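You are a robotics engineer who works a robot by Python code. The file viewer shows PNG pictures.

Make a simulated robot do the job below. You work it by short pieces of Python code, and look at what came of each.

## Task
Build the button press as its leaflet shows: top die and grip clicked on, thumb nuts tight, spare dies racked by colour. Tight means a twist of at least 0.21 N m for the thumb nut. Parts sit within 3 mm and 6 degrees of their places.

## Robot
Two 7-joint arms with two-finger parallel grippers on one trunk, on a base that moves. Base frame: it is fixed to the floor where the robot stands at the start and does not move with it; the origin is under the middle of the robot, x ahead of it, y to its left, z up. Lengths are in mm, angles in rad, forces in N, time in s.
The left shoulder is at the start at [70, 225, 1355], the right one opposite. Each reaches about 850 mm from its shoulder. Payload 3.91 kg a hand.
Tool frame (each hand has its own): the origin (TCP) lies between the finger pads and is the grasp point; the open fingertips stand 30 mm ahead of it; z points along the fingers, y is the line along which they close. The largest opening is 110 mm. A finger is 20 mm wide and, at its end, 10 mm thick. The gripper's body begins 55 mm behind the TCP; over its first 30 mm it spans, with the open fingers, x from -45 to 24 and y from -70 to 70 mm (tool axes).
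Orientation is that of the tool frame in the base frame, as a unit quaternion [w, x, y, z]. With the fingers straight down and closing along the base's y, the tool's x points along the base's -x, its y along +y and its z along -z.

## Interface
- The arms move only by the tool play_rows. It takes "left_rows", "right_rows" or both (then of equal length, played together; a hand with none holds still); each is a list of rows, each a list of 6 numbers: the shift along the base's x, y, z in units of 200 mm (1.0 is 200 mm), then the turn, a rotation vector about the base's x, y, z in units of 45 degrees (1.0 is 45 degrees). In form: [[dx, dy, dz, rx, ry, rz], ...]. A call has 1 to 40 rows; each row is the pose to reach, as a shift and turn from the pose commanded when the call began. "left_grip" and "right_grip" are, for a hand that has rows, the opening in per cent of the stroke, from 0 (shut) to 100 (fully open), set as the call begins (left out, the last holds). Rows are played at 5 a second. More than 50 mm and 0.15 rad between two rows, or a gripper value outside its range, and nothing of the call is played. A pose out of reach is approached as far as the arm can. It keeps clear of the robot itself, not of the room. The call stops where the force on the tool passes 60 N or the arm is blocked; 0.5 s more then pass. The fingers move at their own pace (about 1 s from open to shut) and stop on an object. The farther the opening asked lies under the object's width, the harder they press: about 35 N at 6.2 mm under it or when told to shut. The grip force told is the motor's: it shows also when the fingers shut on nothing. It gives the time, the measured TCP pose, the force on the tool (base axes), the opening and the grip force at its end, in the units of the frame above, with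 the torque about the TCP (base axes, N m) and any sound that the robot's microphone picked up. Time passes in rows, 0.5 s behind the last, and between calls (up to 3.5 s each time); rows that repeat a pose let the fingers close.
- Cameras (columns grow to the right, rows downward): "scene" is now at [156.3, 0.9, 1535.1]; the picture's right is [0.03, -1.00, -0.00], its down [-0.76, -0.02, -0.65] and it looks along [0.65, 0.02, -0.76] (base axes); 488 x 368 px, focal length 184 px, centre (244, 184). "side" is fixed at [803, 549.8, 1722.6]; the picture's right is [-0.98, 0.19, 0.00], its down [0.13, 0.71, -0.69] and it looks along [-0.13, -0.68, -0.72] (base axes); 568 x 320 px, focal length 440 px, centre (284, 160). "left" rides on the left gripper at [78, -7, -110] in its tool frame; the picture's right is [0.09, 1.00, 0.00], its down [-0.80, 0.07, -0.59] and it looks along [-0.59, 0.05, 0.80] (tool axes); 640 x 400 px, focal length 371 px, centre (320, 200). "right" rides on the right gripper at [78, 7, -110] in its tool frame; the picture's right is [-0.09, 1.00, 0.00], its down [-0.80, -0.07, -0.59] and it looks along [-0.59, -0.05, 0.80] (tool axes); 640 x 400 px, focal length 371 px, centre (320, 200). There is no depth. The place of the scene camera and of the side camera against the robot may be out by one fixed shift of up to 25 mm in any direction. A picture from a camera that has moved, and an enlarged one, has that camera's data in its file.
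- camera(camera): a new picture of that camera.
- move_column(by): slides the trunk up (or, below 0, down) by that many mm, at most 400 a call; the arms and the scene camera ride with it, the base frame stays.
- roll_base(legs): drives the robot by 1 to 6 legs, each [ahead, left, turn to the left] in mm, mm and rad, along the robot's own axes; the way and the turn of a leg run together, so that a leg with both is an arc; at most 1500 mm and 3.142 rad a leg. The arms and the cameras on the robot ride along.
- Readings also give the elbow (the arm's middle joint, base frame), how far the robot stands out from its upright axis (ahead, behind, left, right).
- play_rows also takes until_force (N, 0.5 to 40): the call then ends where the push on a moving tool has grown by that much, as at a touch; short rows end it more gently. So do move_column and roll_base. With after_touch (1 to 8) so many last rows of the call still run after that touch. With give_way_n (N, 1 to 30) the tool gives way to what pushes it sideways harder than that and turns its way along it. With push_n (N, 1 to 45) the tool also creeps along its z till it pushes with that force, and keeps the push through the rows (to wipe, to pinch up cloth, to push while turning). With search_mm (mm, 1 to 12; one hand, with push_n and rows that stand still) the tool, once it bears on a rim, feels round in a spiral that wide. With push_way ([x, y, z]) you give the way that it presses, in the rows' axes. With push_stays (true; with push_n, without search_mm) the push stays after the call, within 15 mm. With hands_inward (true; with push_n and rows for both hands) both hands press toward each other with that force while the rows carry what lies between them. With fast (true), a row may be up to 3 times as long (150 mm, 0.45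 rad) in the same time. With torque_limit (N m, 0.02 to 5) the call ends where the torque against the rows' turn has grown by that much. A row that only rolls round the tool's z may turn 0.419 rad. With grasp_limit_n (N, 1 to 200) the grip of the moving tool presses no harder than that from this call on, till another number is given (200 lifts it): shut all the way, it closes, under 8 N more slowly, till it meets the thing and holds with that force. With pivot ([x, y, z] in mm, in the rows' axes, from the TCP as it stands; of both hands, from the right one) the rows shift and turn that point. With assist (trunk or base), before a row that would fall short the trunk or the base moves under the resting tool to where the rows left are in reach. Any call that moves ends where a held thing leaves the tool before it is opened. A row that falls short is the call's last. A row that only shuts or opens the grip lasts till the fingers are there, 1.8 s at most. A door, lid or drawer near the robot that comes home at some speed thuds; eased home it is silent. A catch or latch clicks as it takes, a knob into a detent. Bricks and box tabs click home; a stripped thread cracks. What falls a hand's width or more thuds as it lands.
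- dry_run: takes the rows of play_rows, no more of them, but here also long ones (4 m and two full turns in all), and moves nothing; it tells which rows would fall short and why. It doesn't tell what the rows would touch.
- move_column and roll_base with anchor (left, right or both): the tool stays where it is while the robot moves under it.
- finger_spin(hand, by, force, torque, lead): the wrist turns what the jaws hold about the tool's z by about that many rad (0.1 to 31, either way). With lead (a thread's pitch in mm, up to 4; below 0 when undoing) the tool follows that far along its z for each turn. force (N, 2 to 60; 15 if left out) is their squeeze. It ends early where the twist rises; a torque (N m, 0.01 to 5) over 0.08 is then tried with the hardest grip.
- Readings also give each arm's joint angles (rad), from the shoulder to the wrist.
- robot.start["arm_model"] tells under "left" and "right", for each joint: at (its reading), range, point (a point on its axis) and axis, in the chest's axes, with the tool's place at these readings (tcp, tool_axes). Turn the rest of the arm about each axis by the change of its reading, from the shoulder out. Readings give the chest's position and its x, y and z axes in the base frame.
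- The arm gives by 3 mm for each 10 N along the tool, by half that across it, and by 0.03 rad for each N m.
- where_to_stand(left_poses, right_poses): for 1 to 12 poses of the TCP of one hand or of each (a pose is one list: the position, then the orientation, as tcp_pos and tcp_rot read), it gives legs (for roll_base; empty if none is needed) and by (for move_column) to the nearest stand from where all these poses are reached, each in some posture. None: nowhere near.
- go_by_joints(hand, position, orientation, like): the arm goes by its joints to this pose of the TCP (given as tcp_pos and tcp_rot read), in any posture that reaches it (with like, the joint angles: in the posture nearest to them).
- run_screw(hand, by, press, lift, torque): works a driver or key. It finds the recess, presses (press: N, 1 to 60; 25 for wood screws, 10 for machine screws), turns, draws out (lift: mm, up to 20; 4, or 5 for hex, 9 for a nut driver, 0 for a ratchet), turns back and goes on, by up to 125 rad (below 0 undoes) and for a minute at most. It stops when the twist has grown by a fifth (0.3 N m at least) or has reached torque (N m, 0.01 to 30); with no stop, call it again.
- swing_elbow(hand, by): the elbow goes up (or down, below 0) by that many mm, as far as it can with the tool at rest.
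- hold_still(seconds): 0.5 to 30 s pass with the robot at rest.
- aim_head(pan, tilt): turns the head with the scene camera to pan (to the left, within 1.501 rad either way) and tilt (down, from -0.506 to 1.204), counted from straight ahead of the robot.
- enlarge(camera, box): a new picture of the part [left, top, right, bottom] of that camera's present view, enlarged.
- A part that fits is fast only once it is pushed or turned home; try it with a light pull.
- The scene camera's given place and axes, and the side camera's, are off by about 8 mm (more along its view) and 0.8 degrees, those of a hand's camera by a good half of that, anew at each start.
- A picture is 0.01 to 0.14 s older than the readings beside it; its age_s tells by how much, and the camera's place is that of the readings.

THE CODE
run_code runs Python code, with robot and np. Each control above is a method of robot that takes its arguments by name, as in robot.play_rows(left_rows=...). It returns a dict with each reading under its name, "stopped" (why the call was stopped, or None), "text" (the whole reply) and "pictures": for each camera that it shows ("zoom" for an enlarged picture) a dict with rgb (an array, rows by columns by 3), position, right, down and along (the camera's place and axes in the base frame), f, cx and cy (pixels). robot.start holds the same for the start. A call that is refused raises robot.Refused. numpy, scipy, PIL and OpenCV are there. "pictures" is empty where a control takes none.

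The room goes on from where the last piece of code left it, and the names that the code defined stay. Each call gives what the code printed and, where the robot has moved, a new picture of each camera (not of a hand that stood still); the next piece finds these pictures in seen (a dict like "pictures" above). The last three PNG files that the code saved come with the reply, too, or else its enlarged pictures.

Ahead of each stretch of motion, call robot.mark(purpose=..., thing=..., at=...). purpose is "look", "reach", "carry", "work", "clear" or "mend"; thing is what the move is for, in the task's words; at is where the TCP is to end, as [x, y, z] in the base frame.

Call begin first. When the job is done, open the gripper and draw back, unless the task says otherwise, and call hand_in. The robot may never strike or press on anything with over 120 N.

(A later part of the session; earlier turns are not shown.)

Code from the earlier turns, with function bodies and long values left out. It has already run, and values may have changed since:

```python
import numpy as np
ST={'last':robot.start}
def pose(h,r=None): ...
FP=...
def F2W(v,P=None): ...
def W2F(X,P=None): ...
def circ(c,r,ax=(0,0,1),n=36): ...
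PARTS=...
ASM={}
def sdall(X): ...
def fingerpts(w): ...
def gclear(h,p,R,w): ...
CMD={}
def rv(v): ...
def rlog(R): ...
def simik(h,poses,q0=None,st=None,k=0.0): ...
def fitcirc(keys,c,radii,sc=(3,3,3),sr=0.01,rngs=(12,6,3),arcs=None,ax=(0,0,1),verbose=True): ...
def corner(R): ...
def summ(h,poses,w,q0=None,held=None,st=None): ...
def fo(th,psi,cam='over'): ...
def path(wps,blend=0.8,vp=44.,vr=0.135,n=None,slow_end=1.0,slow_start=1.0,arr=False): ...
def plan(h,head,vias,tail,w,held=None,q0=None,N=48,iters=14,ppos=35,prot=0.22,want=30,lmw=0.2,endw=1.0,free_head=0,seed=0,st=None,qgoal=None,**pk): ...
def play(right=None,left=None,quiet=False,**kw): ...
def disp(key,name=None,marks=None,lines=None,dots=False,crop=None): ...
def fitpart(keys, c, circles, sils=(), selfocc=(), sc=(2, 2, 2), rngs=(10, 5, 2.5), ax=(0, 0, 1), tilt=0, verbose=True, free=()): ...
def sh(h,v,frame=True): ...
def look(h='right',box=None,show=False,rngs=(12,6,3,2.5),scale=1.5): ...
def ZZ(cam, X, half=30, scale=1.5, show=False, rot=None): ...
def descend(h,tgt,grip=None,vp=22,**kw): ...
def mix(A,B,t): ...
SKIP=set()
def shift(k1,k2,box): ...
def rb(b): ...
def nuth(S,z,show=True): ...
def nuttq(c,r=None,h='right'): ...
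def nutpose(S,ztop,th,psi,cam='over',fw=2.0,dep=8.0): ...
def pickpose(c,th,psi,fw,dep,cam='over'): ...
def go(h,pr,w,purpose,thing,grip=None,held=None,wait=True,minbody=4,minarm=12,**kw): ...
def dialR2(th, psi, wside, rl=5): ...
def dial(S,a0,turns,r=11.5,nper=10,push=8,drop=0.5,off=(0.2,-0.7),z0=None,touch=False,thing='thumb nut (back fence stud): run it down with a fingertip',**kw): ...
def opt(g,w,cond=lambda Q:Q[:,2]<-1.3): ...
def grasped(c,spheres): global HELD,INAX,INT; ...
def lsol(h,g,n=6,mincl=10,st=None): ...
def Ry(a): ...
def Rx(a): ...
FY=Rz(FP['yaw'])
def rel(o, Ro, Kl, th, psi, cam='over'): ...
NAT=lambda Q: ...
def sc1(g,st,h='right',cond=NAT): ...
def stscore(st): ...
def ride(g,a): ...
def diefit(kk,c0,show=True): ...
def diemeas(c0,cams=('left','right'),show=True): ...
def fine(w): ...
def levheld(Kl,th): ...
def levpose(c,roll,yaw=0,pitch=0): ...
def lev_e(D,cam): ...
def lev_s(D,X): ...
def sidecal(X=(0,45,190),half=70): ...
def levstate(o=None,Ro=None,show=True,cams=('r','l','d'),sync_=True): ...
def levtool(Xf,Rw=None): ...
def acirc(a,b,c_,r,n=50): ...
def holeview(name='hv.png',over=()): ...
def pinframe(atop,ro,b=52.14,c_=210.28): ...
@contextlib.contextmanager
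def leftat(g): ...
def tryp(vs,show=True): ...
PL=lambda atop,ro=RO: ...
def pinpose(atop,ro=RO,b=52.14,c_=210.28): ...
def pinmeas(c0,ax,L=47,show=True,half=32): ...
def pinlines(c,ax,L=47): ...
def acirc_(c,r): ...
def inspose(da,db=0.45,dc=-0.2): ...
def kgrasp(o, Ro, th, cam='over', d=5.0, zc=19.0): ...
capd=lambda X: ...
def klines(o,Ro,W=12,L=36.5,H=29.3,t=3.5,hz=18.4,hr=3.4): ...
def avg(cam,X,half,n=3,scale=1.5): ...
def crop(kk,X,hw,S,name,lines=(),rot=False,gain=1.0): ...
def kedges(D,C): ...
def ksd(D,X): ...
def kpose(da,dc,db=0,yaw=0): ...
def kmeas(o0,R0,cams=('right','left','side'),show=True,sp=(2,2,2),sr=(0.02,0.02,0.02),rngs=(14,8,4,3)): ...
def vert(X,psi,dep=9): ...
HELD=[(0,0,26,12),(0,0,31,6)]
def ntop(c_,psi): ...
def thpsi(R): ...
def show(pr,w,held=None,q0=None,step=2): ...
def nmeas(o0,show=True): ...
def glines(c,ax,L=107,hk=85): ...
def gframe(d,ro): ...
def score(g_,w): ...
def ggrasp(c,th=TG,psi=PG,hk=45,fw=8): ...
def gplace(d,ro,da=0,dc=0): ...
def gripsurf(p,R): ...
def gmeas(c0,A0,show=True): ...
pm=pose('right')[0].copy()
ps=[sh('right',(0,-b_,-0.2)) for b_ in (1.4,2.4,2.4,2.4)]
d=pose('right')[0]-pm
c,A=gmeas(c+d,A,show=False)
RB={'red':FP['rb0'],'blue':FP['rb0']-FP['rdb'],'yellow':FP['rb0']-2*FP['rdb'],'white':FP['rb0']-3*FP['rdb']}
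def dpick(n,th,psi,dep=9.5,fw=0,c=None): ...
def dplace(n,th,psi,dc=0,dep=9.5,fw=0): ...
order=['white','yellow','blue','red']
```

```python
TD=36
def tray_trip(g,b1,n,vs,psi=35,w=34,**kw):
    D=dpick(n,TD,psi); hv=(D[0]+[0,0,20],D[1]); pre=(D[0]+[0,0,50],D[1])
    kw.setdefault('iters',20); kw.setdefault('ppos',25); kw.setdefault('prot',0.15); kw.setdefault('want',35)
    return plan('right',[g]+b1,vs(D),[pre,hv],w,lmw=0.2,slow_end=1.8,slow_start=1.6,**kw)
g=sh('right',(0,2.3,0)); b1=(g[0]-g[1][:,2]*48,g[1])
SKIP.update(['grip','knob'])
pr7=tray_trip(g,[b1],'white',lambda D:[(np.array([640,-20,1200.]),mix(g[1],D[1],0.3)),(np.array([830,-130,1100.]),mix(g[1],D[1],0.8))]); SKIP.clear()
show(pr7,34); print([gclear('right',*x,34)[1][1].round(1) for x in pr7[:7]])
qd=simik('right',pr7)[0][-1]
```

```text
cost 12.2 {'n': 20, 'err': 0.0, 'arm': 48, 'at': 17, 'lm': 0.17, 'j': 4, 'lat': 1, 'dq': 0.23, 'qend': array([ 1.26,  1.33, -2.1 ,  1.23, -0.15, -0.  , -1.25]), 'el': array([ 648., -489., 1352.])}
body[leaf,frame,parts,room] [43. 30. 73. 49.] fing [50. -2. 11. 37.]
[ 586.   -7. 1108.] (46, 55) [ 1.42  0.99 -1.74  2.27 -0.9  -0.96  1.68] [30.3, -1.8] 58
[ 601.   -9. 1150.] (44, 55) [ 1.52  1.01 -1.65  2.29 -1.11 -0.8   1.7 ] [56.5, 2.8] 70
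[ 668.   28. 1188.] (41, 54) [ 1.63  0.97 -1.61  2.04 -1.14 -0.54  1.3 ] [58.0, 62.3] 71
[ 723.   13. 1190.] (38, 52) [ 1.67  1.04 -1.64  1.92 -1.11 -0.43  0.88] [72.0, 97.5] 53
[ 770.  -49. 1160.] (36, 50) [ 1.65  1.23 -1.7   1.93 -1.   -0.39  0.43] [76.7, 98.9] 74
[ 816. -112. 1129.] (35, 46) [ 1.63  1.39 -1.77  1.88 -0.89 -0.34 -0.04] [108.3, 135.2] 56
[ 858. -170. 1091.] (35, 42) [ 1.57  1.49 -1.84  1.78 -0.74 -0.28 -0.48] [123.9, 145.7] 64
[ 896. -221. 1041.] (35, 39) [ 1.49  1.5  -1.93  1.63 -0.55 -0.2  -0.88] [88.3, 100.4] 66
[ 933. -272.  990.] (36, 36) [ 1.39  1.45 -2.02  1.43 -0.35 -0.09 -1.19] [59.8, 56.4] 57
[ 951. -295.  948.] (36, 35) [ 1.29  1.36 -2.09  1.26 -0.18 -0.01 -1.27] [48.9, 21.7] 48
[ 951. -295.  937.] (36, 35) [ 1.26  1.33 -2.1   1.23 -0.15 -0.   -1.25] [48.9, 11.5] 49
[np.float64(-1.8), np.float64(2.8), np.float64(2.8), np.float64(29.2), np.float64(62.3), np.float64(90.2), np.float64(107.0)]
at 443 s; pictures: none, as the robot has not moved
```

```python
def sdgripcyl(X):
    F=W2F(X); rr=np.hypot(F[...,0]+1.2+0.018*(-32.5-F[...,1]),F[...,2]-209.5); h=-32.5-F[...,1]
    f=lambda r,h0,h1:np.hypot(np.maximum(rr-r,0),np.maximum(np.maximum(h0-h,h-h1),0))+np.minimum(0,np.maximum(rr-r,np.maximum(h0-h,h-h1)))
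    return np.minimum(f(12.6,0,90),f(16,89,112))
def dense(pr,k=3):
    out=[]
    for a_,b_ in zip(pr[:-1],pr[1:]):
        for t in np.arange(k)/k: out.append((a_[0]*(1-t)+b_[0]*t,mix(a_[1],b_[1],t)))
    return out
b1=(g[0]-g[1][:,2]*55,g[1]); V7=ST['vias']; D=dpick('white',TD,35)
pr7=path([g,b1]+V7+[(D[0]+[0,0,50],D[1]),(D[0]+[0,0,20],D[1])],slow_end=1.8,slow_start=2.2)
print([round(float(sdgripcyl(fingerpts(34)@R_.T+p_).min()),1) for p_,R_ in dense([g]+pr7[:6])]); print(summ('right',pr7,34))
```

```text
[3.8, 3.8, 3.9, 3.8, 3.7, 3.7, 4.4, 1.8, 2.4, 3.5, 5.2, 6.1, 11.6, 21.2, 32.5, 43.9, 53.9, 64.4]
{'n': 21, 'err': 0.0, 'arm': 48, 'at': 18, 'lm': 0.16, 'j': 4, 'lat': 2, 'dq': 0.23, 'qend': array([ 1.25,  1.33, -2.09,  1.23, -0.15, -0.  , -1.26]), 'el': array([ 648., -489., 1352.])}
at 443 s; pictures: none, as the robot has not moved
```

```python
r=play(right=[g]); CMD['right']=g
SKIP.update(['grip','knob']); r=go('right',pr7,40,'reach','white die',grip=36); SKIP.clear()
def diemeas(c0,show=True,z_sig=0.01):
    k=ZZ('right',c0,20,1); x=fitcirc(k,c0,[10.85],sc=(3,3,z_sig),sr=0.05,rngs=(30,14,6,3))
    if show: disp(k,lines=[circ(x[:3],x[3])])
    return x[:3]
cD=diemeas(np.r_[PARTS['white'][:2],896.3]); print(cD)
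kl=look('left',box=[150,0,500,250],show=True); c,A=gmeas(c,A,show=False)
```

```text
right 1 rows, dt 0.5 pos [ 591.    -1.4 1101.1] err [-0.56 -1.28  1.41] [-0.35 -0.07 -0.06]  F [ 0.5 -0.5 -0.4] M [0.02, -0.01, 0.04] w 23.8 gf 34.7 
  q [ 1.41  0.97 -1.76  2.24 -0.86 -0.97  1.65] elbow [680.3, -379.0, 1359.6] armclear [56.]
body[leaf,frame,parts,room] [36. 98. 73. 49.] fing [48. 48. 13. 35.]
right 22 rows, dt 5.9 pos [ 951.7 -294.2  937.2] err [0.9  0.97 0.25] [ 0.16 -0.14  0.47]  F [-0.4 -0.3 -0.6] M [0.0, -0.01, 0.05] w 39.9 gf 0.0 
  q [ 1.2   1.35 -2.02  1.25 -0.15 -0.01 -1.29] elbow [646.8, -493.7, 1349.6] armclear [46.]
  posture off plan by 0.07
  fit: pts 72 strong 72 inl 72 rms px 0.3
[ 958.76 -289.25  896.3 ]
  fit: pts 220 strong 216 inl 212 rms px 0.39
   ('left', 133) [ 0.25 -0.23  1.32] [-0.08  0.05 -0.02]
sync left [ 0.58 -0.96  0.73] [0.08 0.04 0.02]
  fit: pts 218 strong 215 inl 211 rms px 0.39
   ('left', 133) [ 0.26 -0.24  1.33] [-0.08  0.05 -0.02]
sync left [ 0.01 -0.   -0.01] [ 0. -0. -0.]
  fit: pts 148 strong 145 inl 140 rms px 0.48
   ('side', 0) [ 0.39 -0.21 -0.17] [ 0.03 -0.03 -0.02]
  fit: pts 19 strong 19 inl 19 rms px 0.32
mouth [ -1.29 -32.96 209.21] [ -1.17 -57.28   0.39]
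at 449 s; pictures: scene, right, side, r531.png, l532.png
```

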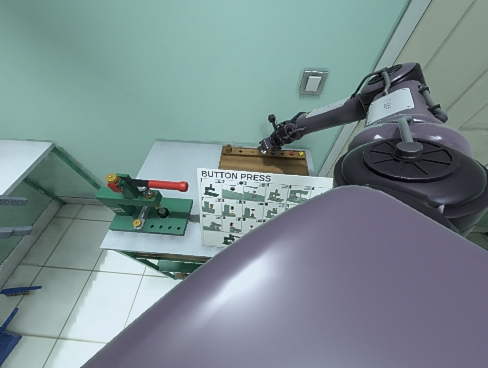

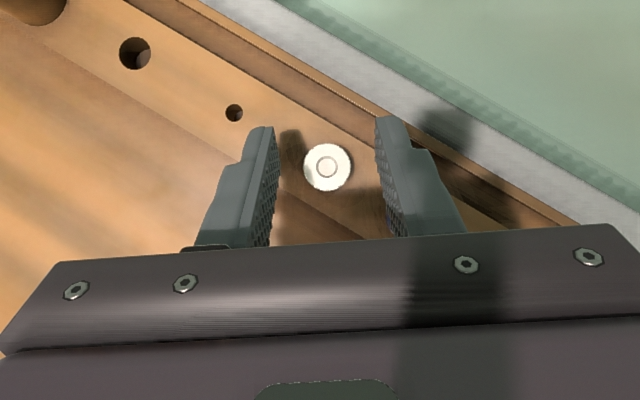

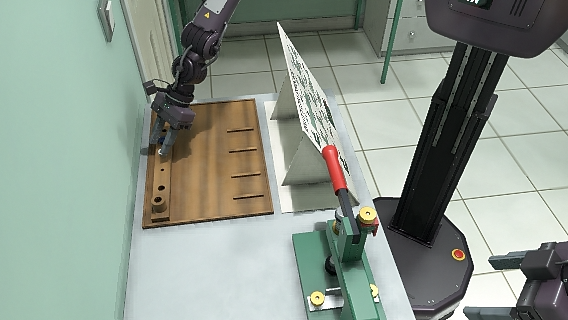

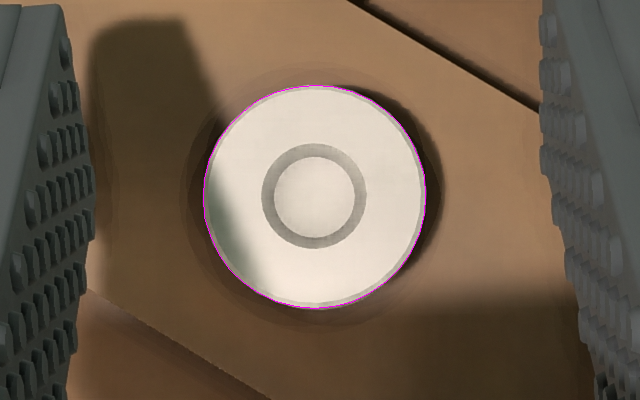

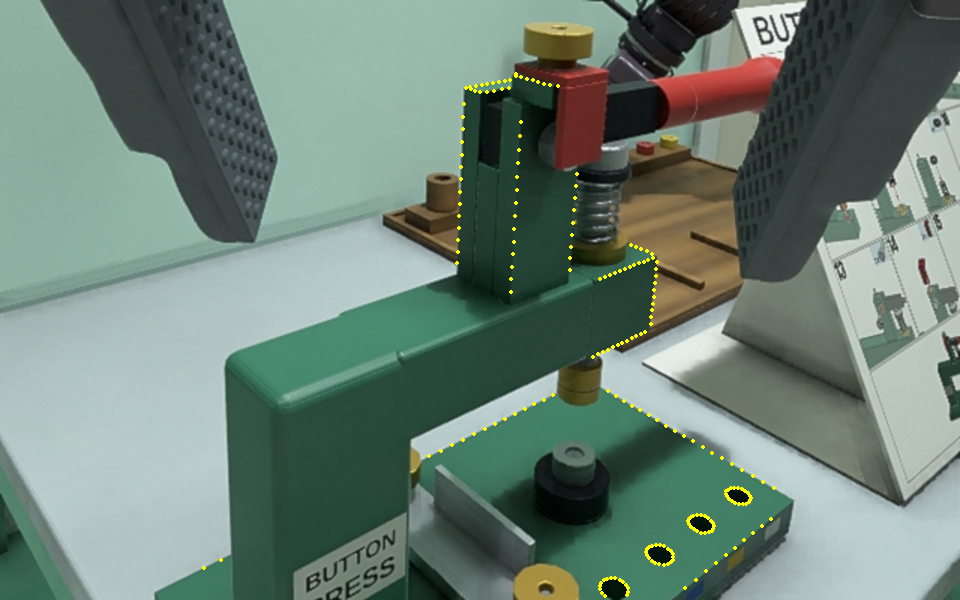

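```python
def diegrab(n,cD,psi):
    global DI,DA,HELD
    D=dpick(n,TD,psi,dep=9.3,fw=0.3,c=cD); pm,Rm=pose('right'); p,R=CMD['right']
    tgt=(D[0]-(pm-p)*0.7,rv(-0.5*rlog(Rm@R.T))@D[1]); SKIP.add(n)
    robot.mark(purpose='reach',thing=n+' die',at=D[0].tolist())
    r=descend('right',tgt,vp=14); SKIP.clear()
    c1=diemeas(cD,show=False); pm,Rm=pose('right'); K=pm+Rm@corner(Rm); hd=np.r_[Rm[:2,2]/np.linalg.norm(Rm[:2,2]),0]
    e=np.array([(K-c1)@hd,(K-c1)@Rm[:,1],(K-c1)[2]]); print('K - die: ahead, side, up',e.round(1)); assert abs(e[0])<3 and abs(e[1])<3 and -11.8<e[2]<-7.3
    r=play(right=[CMD['right']],right_grip=0); PARTS.pop(n)
    c1=diemeas(c1); pm,Rm=pose('right'); DI=(c1-pm)@Rm; DA=Rm.T@np.array([0,0,1.]); print('in hand',DI,DA)
    HELD=[(*(DI-6*DA),11),(*(DI-19*DA),6.5)]
diegrab('white',cD,35)
```

```text
right 4 rows, dt 1.3 pos [ 950.7 -295.3  917.3] err [ 0.72 -0.01  0.31] [ 0.13 -0.15  0.12]  F [ 0.1 -0.1 -0.1] M [0.02, -0.02, -0.01] w 39.9 gf 0.0 
  q [ 1.14  1.3  -2.02  1.19 -0.1  -0.01 -1.25] elbow [650.0, -485.8, 1346.8] armclear [47.]
  fit: pts 72 strong 72 inl 71 rms px 0.28
K - die: ahead, side, up [-0.7  0.2 -9.1]
right 1 rows, dt 0.9 pos [ 950.5 -295.7  918.3] err [ 0.45 -0.41  1.28] [ 0.08 -0.03  0.11]  F [-0.6 -0.6 -0.3] M [0.0, 0.02, 0.0] w 20.5 gf 35.0 
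  q [ 1.14  1.31 -2.02  1.2  -0.1  -0.01 -1.25] elbow [650.0, -485.8, 1346.8] armclear [47.]
  >> None ['left_mean force: [-0.19, 0.31, -0.18]', 'right_mean force: [-0.02, 0.04, 0.13]']
  fit: pts 72 strong 69 inl 58 rms px 0.41
in hand [-4.83  0.64 23.68] [ 0.59 -0.   -0.81]
at 451 s; pictures: scene, right, side, r540.png
```

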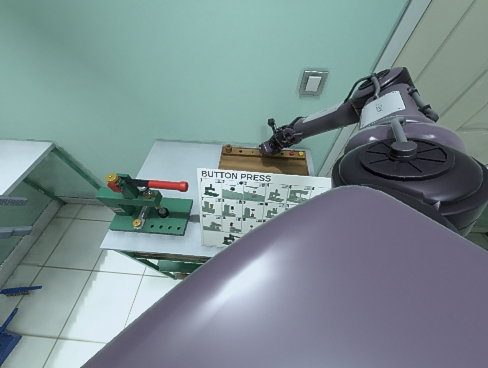

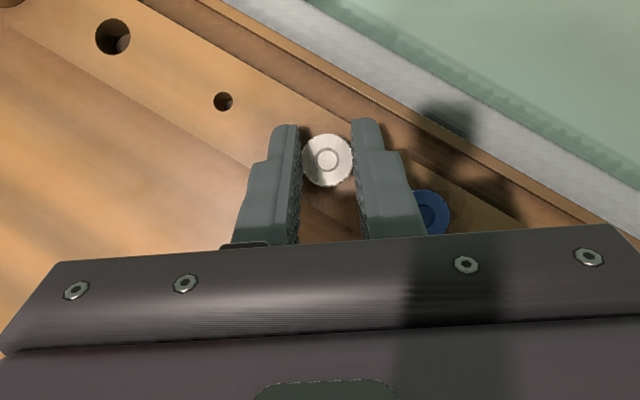

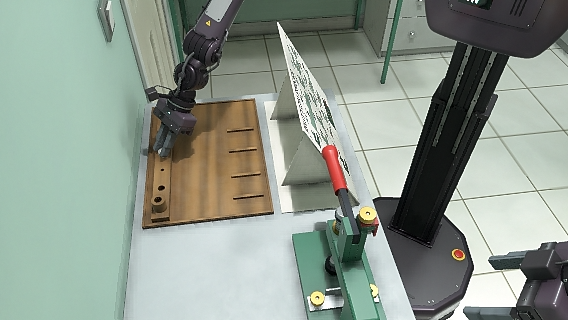

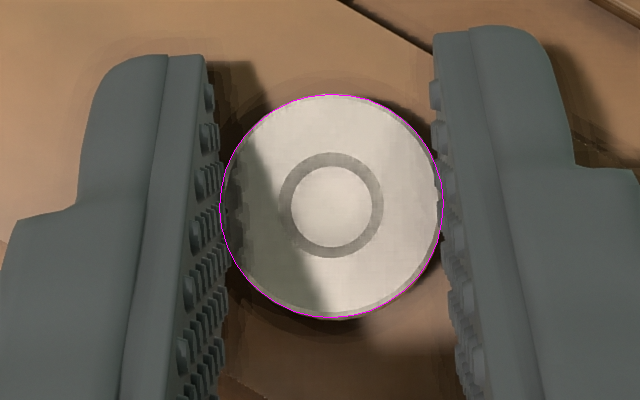

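```python
def dset(n,psi,dc,da=0,db=0):
    R=fo(TD,psi); R=rv(np.cross(R@DA,[0,0,1.]))@R; return (F2W((FP['ra']+da,RB[n]+db,12.3+dc))-R@DI,R)
def rack_trip(n,psi,vs=None,**kw):
    g=CMD['right']; up=(g[0]+[0,0,42],g[1]); hov=dset(n,psi,19); pre=dset(n,psi,55,-12)
    vs=vs or [(np.array([760,-70,1140.]),mix(g[1],hov[1],0.3)),(np.array([610,10,1200.]),mix(g[1],hov[1],0.5)),(np.array([510,20,1090.]),mix(g[1],hov[1],0.8))]
    kw.setdefault('iters',22); kw.setdefault('ppos',25); kw.setdefault('prot',0.15); kw.setdefault('want',35)
    return plan('right',[g,up],vs,[pre,hov],22,held=HELD,lmw=0.2,slow_end=2.0,slow_start=2.0,**kw)
pr8=rack_trip('white',25); show(pr8,22,HELD); V8=ST['vias']
print([(p_+R_@(DI-24*DA)-np.r_[cD[:2],883.8]).round(1) for p_,R_ in pr8[:3]])
```

```text
cost 18.9 {'n': 29, 'err': 0.0, 'arm': 46, 'at': 1, 'lm': 0.18, 'j': 5, 'lat': 26, 'dq': 0.18, 'qend': array([ 1.43,  0.12, -2.21,  1.61, -1.2 , -0.74,  0.48]), 'el': array([ 589., -151., 1336.])}
body[leaf,frame,parts,room] [37. 27. 64. 50.] fing [60. 23. 13. 28.] held [60.  6. -4. 11.]
[ 950. -295.  927.] (36, 35) [ 1.17  1.32 -2.02  1.2  -0.14 -0.   -1.26] [49.5, 12.9] 47
[ 938. -281.  968.] (36, 39) [ 1.28  1.42 -1.98  1.35 -0.27 -0.02 -1.32] [58.1, 51.0] 50
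[ 891. -228. 1008.] (35, 54) [ 1.37  1.49 -1.92  1.54 -0.41  0.01 -1.32] [89.9, 95.2] 66
[ 841. -172. 1050.] (36, 69) [ 1.44  1.51 -1.86  1.69 -0.53  0.06 -1.26] [123.4, 140.8] 63
[ 791. -117. 1091.] (40, 83) [ 1.5   1.49 -1.81  1.79 -0.61  0.12 -1.17] [88.4, 116.4] 63
[ 740.  -67. 1138.] (44, 92) [ 1.55  1.45 -1.75  1.9  -0.65  0.15 -1.02] [68.1, 71.3] 59
[ 687.  -34. 1197.] (47, 95) [ 1.62  1.44 -1.67  2.05 -0.71  0.11 -0.79] [55.4, 71.3] 60
[ 630.    5. 1244.] (48, 96) [ 1.7   1.31 -1.6   2.14 -0.8   0.04 -0.48] [62.2, 83.4] 68
[ 583.   54. 1212.] (35, 100) [ 1.72  0.95 -1.61  2.   -1.01 -0.   -0.18] [98.5, 67.4] 80
[ 543.   99. 1173.] (22, 111) [ 1.71  0.6  -1.66  1.73 -1.16  0.08 -0.01] [95.7, 39.4] 70
[ 503.  137. 1122.] (11, 136) [ 1.66  0.25 -1.73  1.37 -1.27  0.18  0.06] [51.7, 51.2] 108
[ 507.  101. 1064.] (11, 53) [ 1.62  0.26 -1.85  1.57 -1.24 -0.14  0.22] [41.7, 51.3] 99
[ 517.   60. 1012.] (25, 30) [ 1.57  0.21 -2.01  1.7  -1.25 -0.47  0.39] [38.2, 43.9] 96
[526.  29. 964.] (36, 25) [ 1.48  0.12 -2.17  1.68 -1.29 -0.71  0.55] [36.0, 50.8] 98
[535.  29. 937.] (36, 25) [ 1.43  0.12 -2.21  1.61 -1.2  -0.74  0.48] [26.7, 23.1] 92
[535.  29. 937.] (36, 25) [ 1.43  0.12 -2.21  1.61 -1.2  -0.74  0.48] [26.7, 23.1] 92
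[array([ 0. , -1.2, -2.9]), array([-0.2, -0.9, 16.5]), array([-13.7,  14.1,  37.8])]
at 451 s; pictures: none, as the robot has not moved
```

```python
g=CMD['right']; up=(g[0]+[0,0,42],g[1]); hov=dset('white',25,19); pre=dset('white',25,55,-12)
def trial(vs,held=HELD,w=22):
    pr=path([g,up]+vs+[pre,hov],slow_end=2.0,slow_start=2.0); s=summ('right',pr,w); gg=[gclear('right',p_,R_,w) for p_,R_ in pr[2:-3]]
    H=np.array(held); hc=min((sdall(H[:,:3]@R_.T+p_).min(1)-H[:,3]).min() for p_,R_ in pr[2:-3])
    return pr,(s['n'],s['arm'],s['lm'],s['j'],round(min(x[0].min() for x in gg)),round(min(x[1].min() for x in gg)),round(hc),s['qend'])
for o1_,o2_,o3_ in (((40,70),(42,70),(32,45)),((38,55),(38,55),(36,35)),((44,85),(45,85),(30,60)),((36,35),(36,35),(36,28))):
  for P2,P3 in (((610,10,1205),(500,50,1110)),((600,-10,1215),(490,20,1110)),((610,20,1210),(495,80,1120))):
    vs=[(np.array([750,-75,1140.]),fo(*o1_)),(np.array(P2,float),fo(*o2_)),(np.array(P3,float),fo(*o3_))]
    print(o1_,o2_,o3_,P2,P3,trial(vs)[1])
```

```text
(40, 70) (42, 70) (32, 45) (610, 10, 1205) (500, 50, 1110) (24, 46, 0.0, 5, 44, 21, 18, array([ 1.33,  0.21, -2.06,  1.6 , -1.26, -0.85,  0.38]))
(40, 70) (42, 70) (32, 45) (600, -10, 1215) (490, 20, 1110) (24, 43, 0.0, 5, 41, 31, 27, array([ 1.36,  0.18, -2.12,  1.6 , -1.24, -0.81,  0.42]))
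(40, 70) (42, 70) (32, 45) (610, 20, 1210) (495, 80, 1120) (24, 39, 0.0, 5, 46, 30, 23, array([ 1.33,  0.2 , -2.07,  1.6 , -1.26, -0.85,  0.38]))
(38, 55) (38, 55) (36, 35) (610, 10, 1205) (500, 50, 1110) (24, 41, 0.0, 5, 45, 21, 18, array([ 1.43,  0.12, -2.21,  1.61, -1.2 , -0.74,  0.48]))
(38, 55) (38, 55) (36, 35) (600, -10, 1215) (490, 20, 1110) (24, 46, 0.0, 5, 42, 30, 26, array([ 1.47,  0.09, -2.26,  1.62, -1.17, -0.7 ,  0.52]))
(38, 55) (38, 55) (36, 35) (610, 20, 1210) (495, 80, 1120) (24, 44, 0.0, 5, 44, 30, 22, array([ 1.43,  0.12, -2.21,  1.61, -1.2 , -0.74,  0.48]))
(44, 85) (45, 85) (30, 60) (610, 10, 1205) (500, 50, 1110) (25, 37, 0.03, 5, 38, 24, 19, array([ 1.27,  0.24, -1.99,  1.59, -1.28, -0.91,  0.33]))
(44, 85) (45, 85) (30, 60) (600, -10, 1215) (490, 20, 1110) (25, 44, 0.03, 5, 41, 32, 30, array([ 1.28,  0.23, -2.  ,  1.6 , -1.28, -0.9 ,  0.34]))
(44, 85) (45, 85) (30, 60) (610, 20, 1210) (495, 80, 1120) (26, 46, 0.04, 5, 42, 28, 29, array([ 1.28,  0.23, -2.  ,  1.6 , -1.28, -0.9 ,  0.34]))
(36, 35) (36, 35) (36, 28) (610, 10, 1205) (500, 50, 1110) (24, 29, 0.0, 5, 45, 22, 17, array([ 1.5 ,  0.06, -2.3 ,  1.62, -1.15, -0.67,  0.55]))
(36, 35) (36, 35) (36, 28) (600, -10, 1215) (490, 20, 1110) (24, 32, 0.0, 5, 43, 30, 25, array([ 1.53,  0.02, -2.35,  1.63, -1.12, -0.63,  0.58]))
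(36, 35) (36, 35) (36, 28) (610, 20, 1210) (495, 80, 1120) (24, 39, 0.0, 5, 45, 30, 22, array([ 1.5 ,  0.06, -2.3 ,  1.62, -1.15, -0.67,  0.55]))
at 451 s; pictures: none, as the robot has not moved
```

```python
vs=[(np.array([750,-75,1140.]),fo(44,85)),(np.array([600,-10,1222.]),fo(45,85)),(np.array([488,25,1112.]),fo(28,60))]
pr8=rack_trip('white',25,vs,ppos=4,prot=0.15,iters=18); show(pr8,22,HELD); V8=ST['vias']; print(trial(V8)[1])
```

```text
cost 18.3 {'n': 31, 'err': 0.0, 'arm': 40, 'at': 16, 'lm': 0.2, 'j': 5, 'lat': 28, 'dq': 0.17, 'qend': array([ 1.46,  0.1 , -2.25,  1.62, -1.18, -0.71,  0.51]), 'el': array([ 585., -146., 1342.])}
body[leaf,frame,parts,room] [37. 27. 64. 50.] fing [48. 23. 13. 28.] held [48.  6. -4. 11.]
[ 950. -295.  927.] (36, 35) [ 1.17  1.32 -2.02  1.2  -0.14 -0.   -1.26] [49.5, 13.1] 47
[ 938. -281.  969.] (36, 40) [ 1.28  1.42 -1.98  1.34 -0.27  0.01 -1.31] [55.7, 52.4] 51
[ 893. -228. 1015.] (37, 61) [ 1.37  1.5  -1.92  1.5  -0.4   0.13 -1.3 ] [78.2, 100.3] 66
[ 846. -173. 1062.] (41, 80) [ 1.44  1.53 -1.86  1.61 -0.49  0.27 -1.24] [102.0, 147.2] 64
[ 798. -117. 1109.] (49, 95) [ 1.48  1.51 -1.81  1.69 -0.5   0.41 -1.13] [111.7, 128.8] 66
[ 742.  -68. 1153.] (56, 108) [ 1.51  1.46 -1.77  1.76 -0.5   0.54 -0.99] [88.8, 77.0] 59
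[ 668.  -39. 1189.] (59, 123) [ 1.55  1.4  -1.72  1.84 -0.58  0.65 -0.81] [60.6, 48.3] 55
[ 591.  -11. 1216.] (61, 135) [ 1.57  1.29 -1.68  1.92 -0.62  0.7  -0.59] [50.3, 74.1] 67
[ 554.    1. 1193.] (47, 139) [ 1.64  1.13 -1.69  1.97 -0.83  0.51 -0.45] [61.1, 57.4] 40
[ 526.   11. 1166.] (33, 144) [ 1.7   0.93 -1.72  1.95 -1.01  0.37 -0.28] [69.8, 53.9] 75
[ 497.   21. 1139.] (20, 159) [ 1.73  0.66 -1.76  1.86 -1.17  0.31 -0.11] [62.7, 67.8] 76
[ 482.   29. 1099.] (7, 175) [ 1.72  0.43 -1.84  1.79 -1.26  0.17  0.06] [55.9, 76.9] 86
[ 496.   29. 1054.] (10, 41) [ 1.68  0.36 -1.94  1.84 -1.23 -0.16  0.22] [41.0, 67.6] 89
[ 512.   29. 1008.] (24, 29) [ 1.61  0.24 -2.07  1.81 -1.24 -0.47  0.41] [38.9, 61.6] 97
[526.  29. 965.] (36, 25) [ 1.5   0.1  -2.2   1.69 -1.27 -0.69  0.57] [36.2, 51.3] 105
[535.  29. 937.] (36, 25) [ 1.46  0.1  -2.25  1.62 -1.18 -0.71  0.51] [26.7, 23.1] 98
[535.  29. 937.] (36, 25) [ 1.46  0.1  -2.25  1.62 -1.18 -0.71  0.51] [26.7, 23.1] 98
(31, 40, 0.2, 5, 35, 48, 38, array([ 1.46,  0.1 , -2.25,  1.62, -1.18, -0.71,  0.51]))
at 451 s; pictures: none, as the robot has not moved
```

```python
VS=[(np.array([750,-75,1142.]),fo(44,82)),(np.array([600,-8,1222.]),fo(44,85)),(np.array([488,24,1114.]),fo(28,58))]
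pr8,info=trial(VS); print(info)
r=go('right',pr8,22,'carry','white die',held=HELD)
def rackmeas(n,show=True):
    kr=look('right',box=[0,0,640,260],show=show); kl=look('left',box=[150,0,500,250]); p,R=CMD['right']; c0=p+R@DI
    ks=[ZZ('right',c0,20,1),ZZ('left',c0-[0,0,16],22,1.5)]
    c=fitpart(ks,c0,[(-0.3,10.9),(-11.7,10.9)],sils=[(10.9,-11,-1),(5.9,-23,-13)],selfocc=[(10.9,-12,-0.3),(5.9,-24,-12)],rngs=(16,8,4,2.5),ax=R@DA,sc=(1.5,1.5,1.5))
    e=W2F(c)-[FP['ra'],RB[n],0]; print('die top - hole',e.round(2),'in tool',((c-p)@R).round(2),'axis',np.degrees((R@DA)@FY)[:2].round(2))
    if show:
        for kk in ks: disp(kk,dots=True,lines=[circ(F2W((FP['ra'],RB[n],0)),6.5)])
    return e
e=rackmeas('white')
```

```text
(26, 45, 0.04, 5, 43, 35, 36, array([ 1.3 ,  0.22, -2.03,  1.6 , -1.27, -0.88,  0.36]))
body[leaf,frame,parts,room] [37. 27. 64. 50.] fing [49. 23. 13. 28.] held [49.  6. -5. 11.]
right 26 rows, dt 6.4 pos [535.8  27.9 936.3] err [ 0.39 -0.65 -0.38] [-0.41 -0.14  0.2 ]  F [ 0.1 -0.9  0.3] M [-0.02, 0.02, -0.01] w 20.5 gf 34.3 
  q [ 1.41  0.13 -2.18  1.62 -1.23 -0.77  0.48] elbow [590.4, -154.7, 1327.6] armclear [87.]
  posture off plan by 0.15
  fit: pts 92 strong 89 inl 83 rms px 0.43
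   ('right', 136) [ 0.15 -0.16 -0.34] [ 0.01 -0.    0.01]
sync right [-0.15 -1.   -0.21] [-0.31 -0.09  0.2 ]
  fit: pts 222 strong 216 inl 210 rms px 0.37
   ('left', 136) [-0.01  0.48  0.47] [-0.09 -0.01 -0.01]
sync left [-1.21  1.17 -0.64] [-0.07 -0.05 -0.03]
  fit: pts 84 strong 84 inl 64 rms px 0.44
die top - hole [-0.23 -0.57 30.93] in tool [-4.82  0.01 23.83] axis [-0.12  0.37]
at 458 s; pictures: scene, right, side, r541.png, r543.png, l544.png
```

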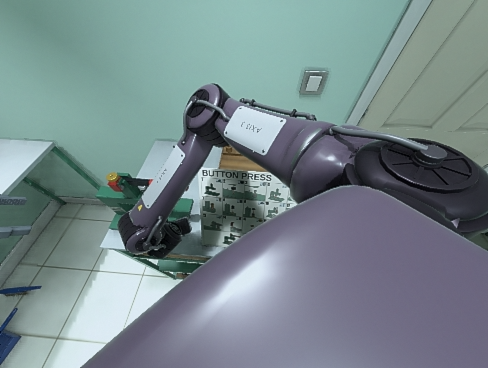

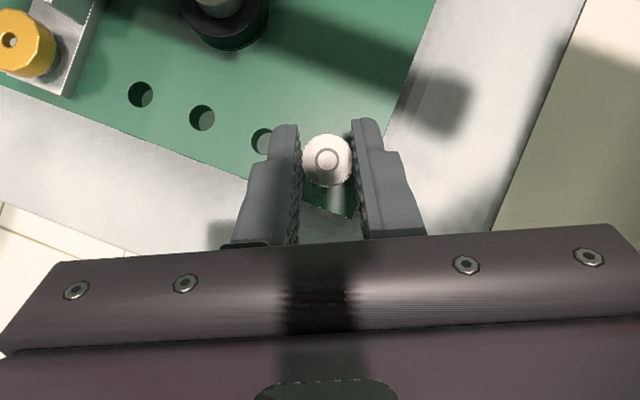

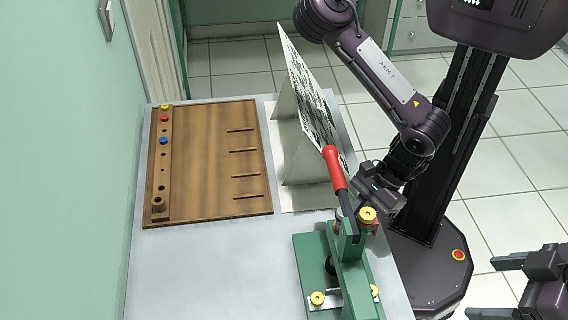

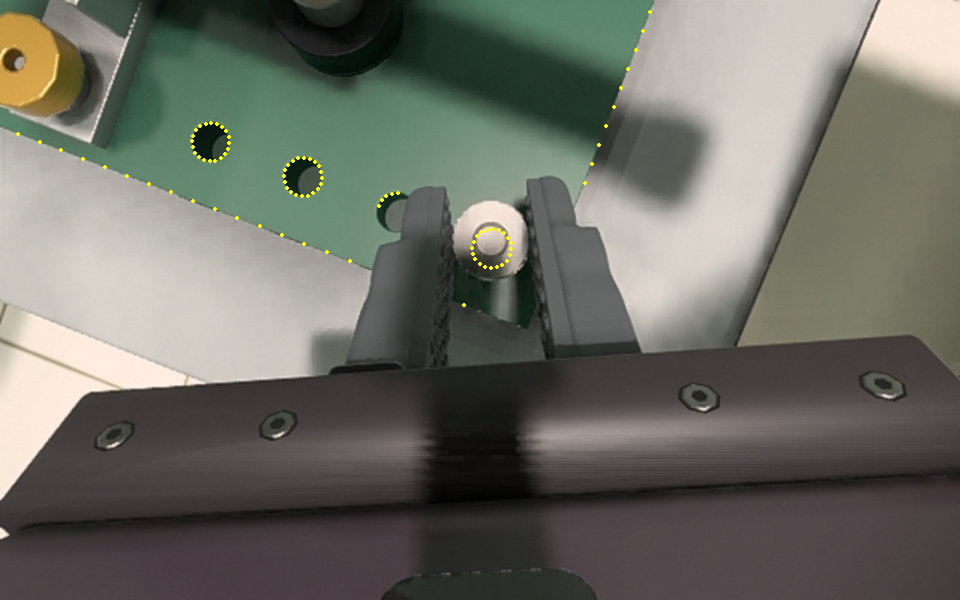

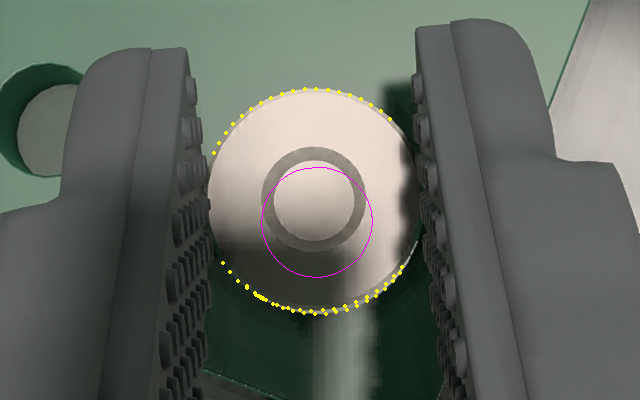

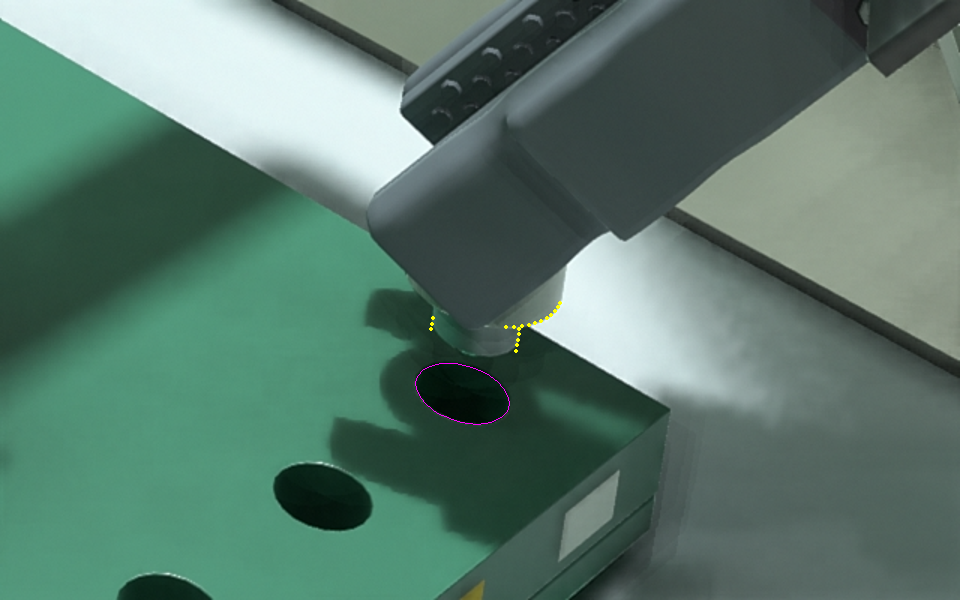

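```python
def diedown(n,e):
    pm=pose('right')[0].copy(); dz=e[2]-12.0+0.8
    zs=[2.5,5.5,8.5,12,15.5,dz-1.5,dz]; ps=[sh('right',(-e[0],-e[1],-z)) for z in zs]
    robot.mark(purpose='carry',thing=n+' die',at=ps[-1][0].tolist())
    r=play(right=ps,until_force=5); print('went',(pose('right')[0]-pm)@FY); g=CMD['right']
    e=rackmeas(n,show=False); return e
e=diedown('white',e); disp(ZZ('left',F2W((FP['ra'],RB['white'],6)),22,1.5))
```

```text
right 7 rows, dt 1.6 pos [536.   27.9 918. ] err [ 0.45 -0.15  1.3 ] [0.17 0.01 0.04]  F [0.2 1.  2.2] M [0.02, 0.04, 0.0] w 20.5 gf 34.9 
  q [ 1.37  0.12 -2.2   1.57 -1.18 -0.79  0.45] elbow [588.7, -155.1, 1321.5] armclear [86.]
went [  0.2    0.01 -18.3 ]
  fit: pts 96 strong 93 inl 84 rms px 0.43
   ('right', 137) [ 0.46 -0.14  0.1 ] [0.01 0.02 0.03]
sync right [ 0.31 -0.45  1.55] [0.11 0.02 0.01]
  fit: pts 200 strong 195 inl 191 rms px 0.38
   ('left', 137) [0.1  0.33 0.54] [-0.09  0.01 -0.02]
sync left [-0.08 -0.01  0.12] [ 0.01 -0.    0.02]
  fit: pts 71 strong 69 inl 54 rms px 0.33
die top - hole [ 0.32 -0.42 13.23] in tool [-4.65  0.01 23.53] axis [-0.09  0.23]
at 459 s; pictures: scene, right, side, l549.png
```

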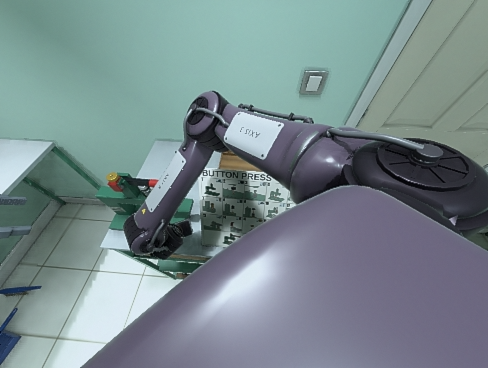

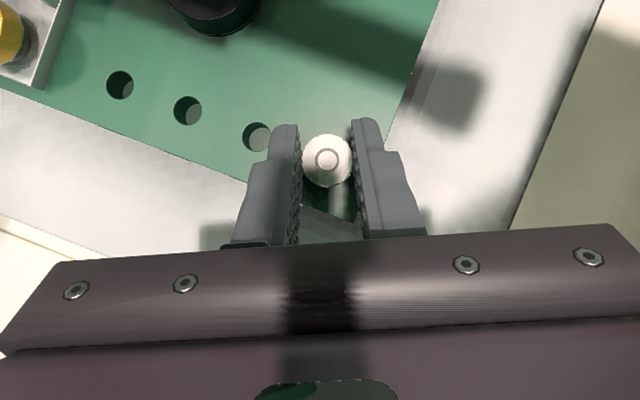

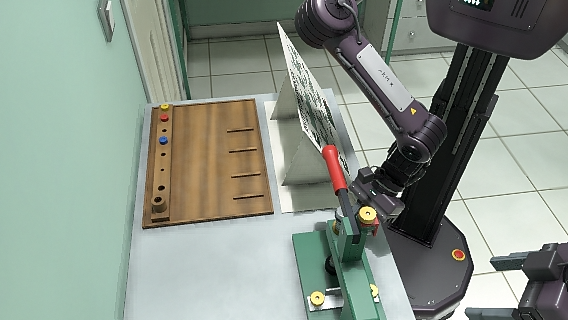

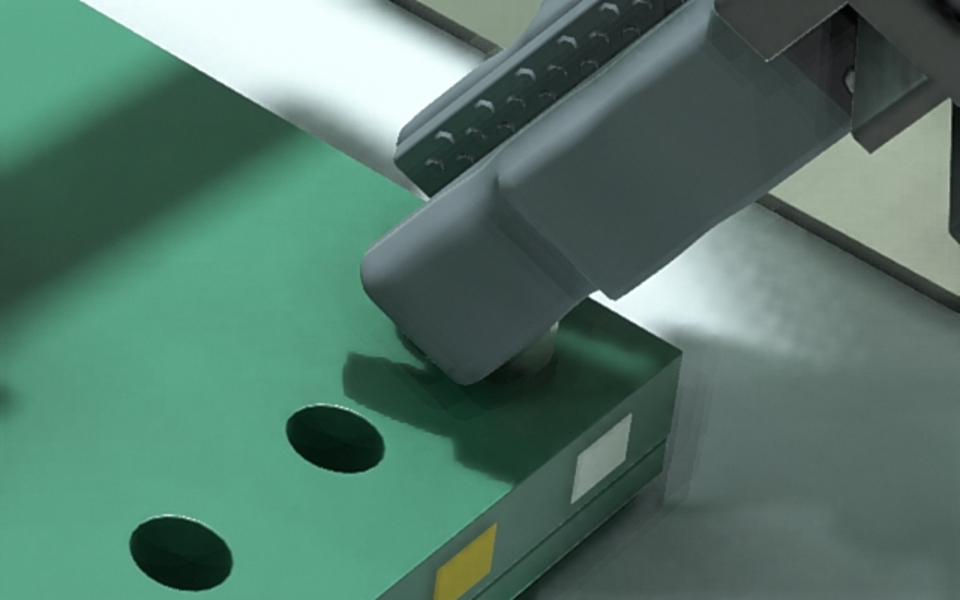

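```python
def racked(n): ASM['r'+n]=(FP['ra'],RB[n],11,0,13)
def back_trip(n,psi=35,w=33,vs=None,mid=None):
    g=CMD['right']; up=(g[0]+[0,0,36]-FY[:,0]*8,g[1]); D=dpick(n,TD,psi); hv=(D[0]+[0,0,20],D[1]); pre=(D[0]+[-5,8,55],D[1])
    vs=(vs or VS)[::-1]+(mid or [])
    pr=path([g,up]+vs+[pre,hv],slow_end=1.8,slow_start=1.8); s=summ('right',pr,w); gg=[gclear('right',p_,R_,w) for p_,R_ in pr[2:-3]]
    print(s,'body',round(min(x[0].min() for x in gg)),'fing',round(min(x[1].min() for x in gg))); return pr
racked('white')
VB=[(np.array([745,-90,1150.]),fo(42,72)),(np.array([600,-8,1218.]),fo(42,80)),(np.array([488,24,1114.]),fo(28,55))]
pr9=back_trip('yellow',25,vs=VB); show(pr9,33)
```

```text
{'n': 27, 'err': 0.0, 'arm': 46, 'at': 11, 'lm': 0.0, 'j': 3, 'lat': 24, 'dq': 0.31, 'qend': array([ 1.5 ,  1.54, -2.56,  1.17,  0.06,  0.13, -1.16]), 'el': array([ 616., -544., 1370.])} body 39 fing 29
body[leaf,frame,parts,room] [35. 29. 85. 53.] fing [45.  6. 11. 35.]
[534.  28. 929.] (36, 25) [ 1.39  0.13 -2.19  1.59 -1.2  -0.77  0.45] [28.7, 5.8] 86
[521.  27. 981.] (35, 30) [ 1.5   0.18 -2.12  1.77 -1.28 -0.73  0.45] [38.7, 54.9] 91
[ 502.   25. 1060.] (31, 44) [ 1.69  0.32 -2.02  2.02 -1.27 -0.59  0.22] [44.4, 53.7] 96
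[ 512.   17. 1132.] (31, 60) [ 1.86  0.57 -1.94  2.21 -1.18 -0.47 -0.14] [72.3, 36.6] 89
[ 570.    0. 1188.] (38, 74) [ 1.97  1.   -1.95  2.31 -0.96 -0.38 -0.73] [78.6, 51.5] 90
[ 643.  -33. 1197.] (42, 77) [ 1.98  1.33 -1.99  2.26 -0.82 -0.24 -1.19] [45.3, 58.3] 66
[ 711.  -72. 1165.] (42, 74) [ 1.94  1.49 -2.05  2.14 -0.74 -0.18 -1.42] [43.8, 45.0] 57
[ 764. -129. 1132.] (41, 67) [ 1.9   1.64 -2.09  2.06 -0.68 -0.16 -1.55] [59.8, 84.6] 59
[ 801. -199. 1099.] (40, 59) [ 1.86  1.79 -2.12  1.99 -0.64 -0.16 -1.62] [80.1, 108.7] 49
[ 837. -269. 1066.] (39, 51) [ 1.83  1.88 -2.16  1.88 -0.57 -0.14 -1.67] [104.9, 143.2] 58
[ 873. -338. 1033.] (38, 42) [ 1.81  1.9  -2.23  1.73 -0.49 -0.09 -1.67] [117.5, 112.9] 68
[ 909. -408. 1000.] (37, 33) [ 1.82  1.87 -2.34  1.52 -0.4  -0.02 -1.61] [90.3, 74.2] 89
[ 939. -468.  967.] (36, 25) [ 1.85  1.75 -2.56  1.29 -0.24  0.08 -1.45] [58.3, 40.0] 98
[ 945. -477.  937.] (36, 25) [ 1.5   1.54 -2.56  1.17  0.06  0.13 -1.16] [52.6, 11.2] 85
[ 945. -477.  937.] (36, 25) [ 1.5   1.54 -2.56  1.17  0.06  0.13 -1.16] [52.6, 11.2] 85
at 459 s; pictures: none, as the robot has not moved
```

```python
outs=[]
for psi in (0,20,40):
  for o1_,o2_,o3_ in (((42,72),(42,80),(28,55)),((36,30),(36,35),(36,30)),((30,10),(32,30),(36,30)),((36,-10),(36,10),(38,20)),((50,90),(50,95),(30,70)),((25,50),(25,60),(30,40)),((48,30),(48,45),(42,35))):
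    VB=[(np.array([745,-90,1150.]),fo(*o1_)),(np.array([600,-8,1218.]),fo(*o2_)),(np.array([488,24,1114.]),fo(*o3_))]
    print(psi,o1_,o2_,o3_,end=' '); back_trip('yellow',psi,vs=VB)
```

```text
0 (42, 72) (42, 80) (28, 55) {'n': 27, 'err': 0.0, 'arm': 47, 'at': 11, 'lm': 0.0, 'j': 3, 'lat': 25, 'dq': 0.31, 'qend': array([ 1.61,  1.53, -2.56,  1.28, -0.19, -0.2 , -0.81]), 'el': array([ 620., -539., 1373.])} body 39 fing 29
0 (36, 30) (36, 35) (36, 30) {'n': 26, 'err': 0.0, 'arm': 37, 'at': 13, 'lm': 0.0, 'j': 3, 'lat': 3, 'dq': 0.18, 'qend': array([ 1.61,  1.53, -2.56,  1.28, -0.19, -0.2 , -0.81]), 'el': array([ 620., -539., 1373.])} body 42 fing 32
0 (30, 10) (32, 30) (36, 30) {'n': 26, 'err': 0.0, 'arm': 43, 'at': 13, 'lm': 0.0, 'j': 3, 'lat': 3, 'dq': 0.18, 'qend': array([ 1.61,  1.53, -2.56,  1.28, -0.19, -0.2 , -0.81]), 'el': array([ 620., -539., 1373.])} body 43 fing 32
0 (36, -10) (36, 10) (38, 20) {'n': 26, 'err': 0.0, 'arm': 29, 'at': 13, 'lm': 0.0, 'j': 3, 'lat': 3, 'dq': 0.27, 'qend': array([ 1.61,  1.53, -2.56,  1.28, -0.19, -0.2 , -0.81]), 'el': array([ 620., -539., 1373.])} body 44 fing 31
0 (50, 90) (50, 95) (30, 70) {'n': 30, 'err': 0.0, 'arm': 43, 'at': 12, 'lm': 0.0, 'j': 3, 'lat': 26, 'dq': 0.3, 'qend': array([ 1.61,  1.53, -2.56,  1.28, -0.19, -0.2 , -0.81]), 'el': array([ 620., -539., 1373.])} body 37 fing 31
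0 (25, 50) (25, 60) (30, 40) {'n': 26, 'err': 0.0, 'arm': 53, 'at': 11, 'lm': 0.03, 'j': 5, 'lat': 5, 'dq': 0.25, 'qend': array([ 1.5 ,  1.53, -2.44,  1.28, -0.2 , -0.2 , -0.82]), 'el': array([ 619., -540., 1372.])} body 40 fing 30
0 (48, 30) (48, 45) (42, 35) {'n': 26, 'err': 0.0, 'arm': 25, 'at': 14, 'lm': 0.0, 'j': 3, 'lat': 3, 'dq': 0.22, 'qend': array([ 1.61,  1.53, -2.56,  1.28, -0.19, -0.2 , -0.81]), 'el': array([ 620., -539., 1373.])} body 36 fing 32
20 (42, 72) (42, 80) (28, 55) {'n': 27, 'err': 0.0, 'arm': 46, 'at': 11, 'lm': 0.0, 'j': 3, 'lat': 25, 'dq': 0.31, 'qend': array([ 1.53,  1.55, -2.56,  1.2 ,  0.01,  0.06, -1.11]), 'el': array([ 615., -546., 1371.])} body 39 fing 29
20 (36, 30) (36, 35) (36, 30) {'n': 26, 'err': 0.0, 'arm': 39, 'at': 13, 'lm': 0.0, 'j': 3, 'lat': 3, 'dq': 0.24, 'qend': array([ 1.53,  1.55, -2.56,  1.2 ,  0.01,  0.06, -1.11]), 'el': array([ 615., -546., 1371.])} body 42 fing 32
20 (30, 10) (32, 30) (36, 30) {'n': 26, 'err': 0.0, 'arm': 44, 'at': 13, 'lm': 0.0, 'j': 3, 'lat': 3, 'dq': 0.24, 'qend': array([ 1.53,  1.55, -2.56,  1.2 ,  0.01,  0.06, -1.11]), 'el': array([ 615., -546., 1371.])} body 43 fing 32
20 (36, -10) (36, 10) (38, 20) {'n': 26, 'err': 0.0, 'arm': 28, 'at': 13, 'lm': 0.0, 'j': 3, 'lat': 3, 'dq': 0.35, 'qend': array([ 1.53,  1.55, -2.56,  1.2 ,  0.01,  0.06, -1.11]), 'el': array([ 615., -546., 1371.])} body 44 fing 31
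20 (50, 90) (50, 95) (30, 70) {'n': 29, 'err': 0.0, 'arm': 44, 'at': 12, 'lm': 0.0, 'j': 3, 'lat': 26, 'dq': 0.3, 'qend': array([ 1.53,  1.55, -2.56,  1.2 ,  0.01,  0.06, -1.11]), 'el': array([ 615., -546., 1371.])} body 37 fing 30
20 (25, 50) (25, 60) (30, 40) {'n': 26, 'err': 0.0, 'arm': 52, 'at': 11, 'lm': 0.0, 'j': 3, 'lat': 25, 'dq': 0.25, 'qend': array([ 1.53,  1.55, -2.56,  1.2 ,  0.01,  0.06, -1.11]), 'el': array([ 615., -546., 1371.])} body 40 fing 30
20 (48, 30) (48, 45) (42, 35) {'n': 26, 'err': 0.0, 'arm': 24, 'at': 13, 'lm': 0.0, 'j': 3, 'lat': 3, 'dq': 0.27, 'qend': array([ 1.53,  1.55, -2.56,  1.2 ,  0.01,  0.06, -1.11]), 'el': array([ 615., -546., 1371.])} body 36 fing 32
40 (42, 72) (42, 80) (28, 55) {'n': 27, 'err': 0.0, 'arm': 45, 'at': 11, 'lm': 0.0, 'j': 3, 'lat': 24, 'dq': 0.31, 'qend': array([ 1.34,  1.47, -2.56,  1.02,  0.27,  0.36, -1.21]), 'el': array([ 626., -529., 1363.])} body 39 fing 29
40 (36, 30) (36, 35) (36, 30) {'n': 26, 'err': 0.0, 'arm': 42, 'at': 13, 'lm': 0.0, 'j': 3, 'lat': 3, 'dq': 0.31, 'qend': array([ 1.34,  1.47, -2.56,  1.02,  0.27,  0.36, -1.21]), 'el': array([ 626., -529., 1363.])} body 42 fing 32
40 (30, 10) (32, 30) (36, 30) {'n': 26, 'err': 0.0, 'arm': 45, 'at': 13, 'lm': 0.0, 'j': 3, 'lat': 3, 'dq': 0.31, 'qend': array([ 1.34,  1.47, -2.56,  1.02,  0.27,  0.36, -1.21]), 'el': array([ 626., -529., 1363.])} body 43 fing 32
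40 (36, -10) (36, 10) (38, 20) {'n': 26, 'err': 0.0, 'arm': 28, 'at': 13, 'lm': 0.0, 'j': 3, 'lat': 3, 'dq': 0.45, 'qend': array([ 1.34,  1.47, -2.56,  1.02,  0.27,  0.36, -1.21]), 'el': array([ 626., -529., 1363.])} body 44 fing 31
40 (50, 90) (50, 95) (30, 70) {'n': 29, 'err': 0.0, 'arm': 43, 'at': 12, 'lm': 0.0, 'j': 3, 'lat': 26, 'dq': 0.31, 'qend': array([ 1.34,  1.47, -2.56,  1.02,  0.27,  0.36, -1.21]), 'el': array([ 626., -529., 1363.])} body 37 fing 30
40 (25, 50) (25, 60) (30, 40) {'n': 26, 'err': 0.0, 'arm': 51, 'at': 11, 'lm': 0.0, 'j': 3, 'lat': 24, 'dq': 0.26, 'qend': array([ 1.34,  1.47, -2.56,  1.02,  0.27,  0.36, -1.21]), 'el': array([ 626., -529., 1363.])} body 40 fing 30
40 (48, 30) (48, 45) (42, 35) {'n': 26, 'err': 0.0, 'arm': 21, 'at': 13, 'lm': 0.0, 'j': 3, 'lat': 3, 'dq': 0.43, 'qend': array([ 1.34,  1.47, -2.56,  1.02,  0.27,  0.36, -1.21]), 'el': array([ 626., -529., 1363.])} body 37 fing 32
at 459 s; pictures: none, as the robot has not moved
```

```python
VB=[(np.array([745,-90,1150.]),fo(23,50)),(np.array([600,-8,1220.]),fo(23,62)),(np.array([486,24,1114.]),fo(27,42))]
pr9=back_trip('yellow',0,vs=VB)
SKIP.add('rwhite'); r=go('right',pr9,33,'reach','yellow die',grip=30); SKIP.clear()
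cD=diemeas(np.r_[PARTS['yellow'][:2],896.5]); print(cD)
kl=look('left',box=[150,0,500,250]); disp(ZZ('left',F2W((FP['ra'],RB['white'],6)),22,1.5))
```

```text
{'n': 26, 'err': 0.0, 'arm': 52, 'at': 11, 'lm': 0.06, 'j': 5, 'lat': 5, 'dq': 0.24, 'qend': array([ 1.52,  1.53, -2.46,  1.28, -0.2 , -0.2 , -0.82]), 'el': array([ 620., -540., 1372.])} body 40 fing 32
body[leaf,frame,parts,room] [29. 26. 85. 61.] fing [43.  5. 11. 25.]
right 27 rows, dt 6.9 pos [ 943.7 -472.5  935.4] err [-0.34  0.27 -1.55] [ 0.28  0.36 -0.04]  F [-0.3  0.1 -0.1] M [0.02, -0.02, 0.0] w 33.2 gf 0.0 
  q [ 1.42  1.56 -2.34  1.31 -0.2  -0.21 -0.84] elbow [621.4, -545.6, 1371.2] armclear [77.]
  posture off plan by 0.12
  fit: pts 72 strong 72 inl 63 rms px 0.32
[ 953.3  -473.37  896.5 ]
  fit: pts 198 strong 195 inl 193 rms px 0.35
   ('left', 138) [0.11 0.3  0.59] [-0.08  0.01 -0.03]
sync left [ 1.94 -1.61  0.17] [ 0.07  0.1  -0.01]
at 466 s; pictures: scene, right, side, r550.png, l552.png
```

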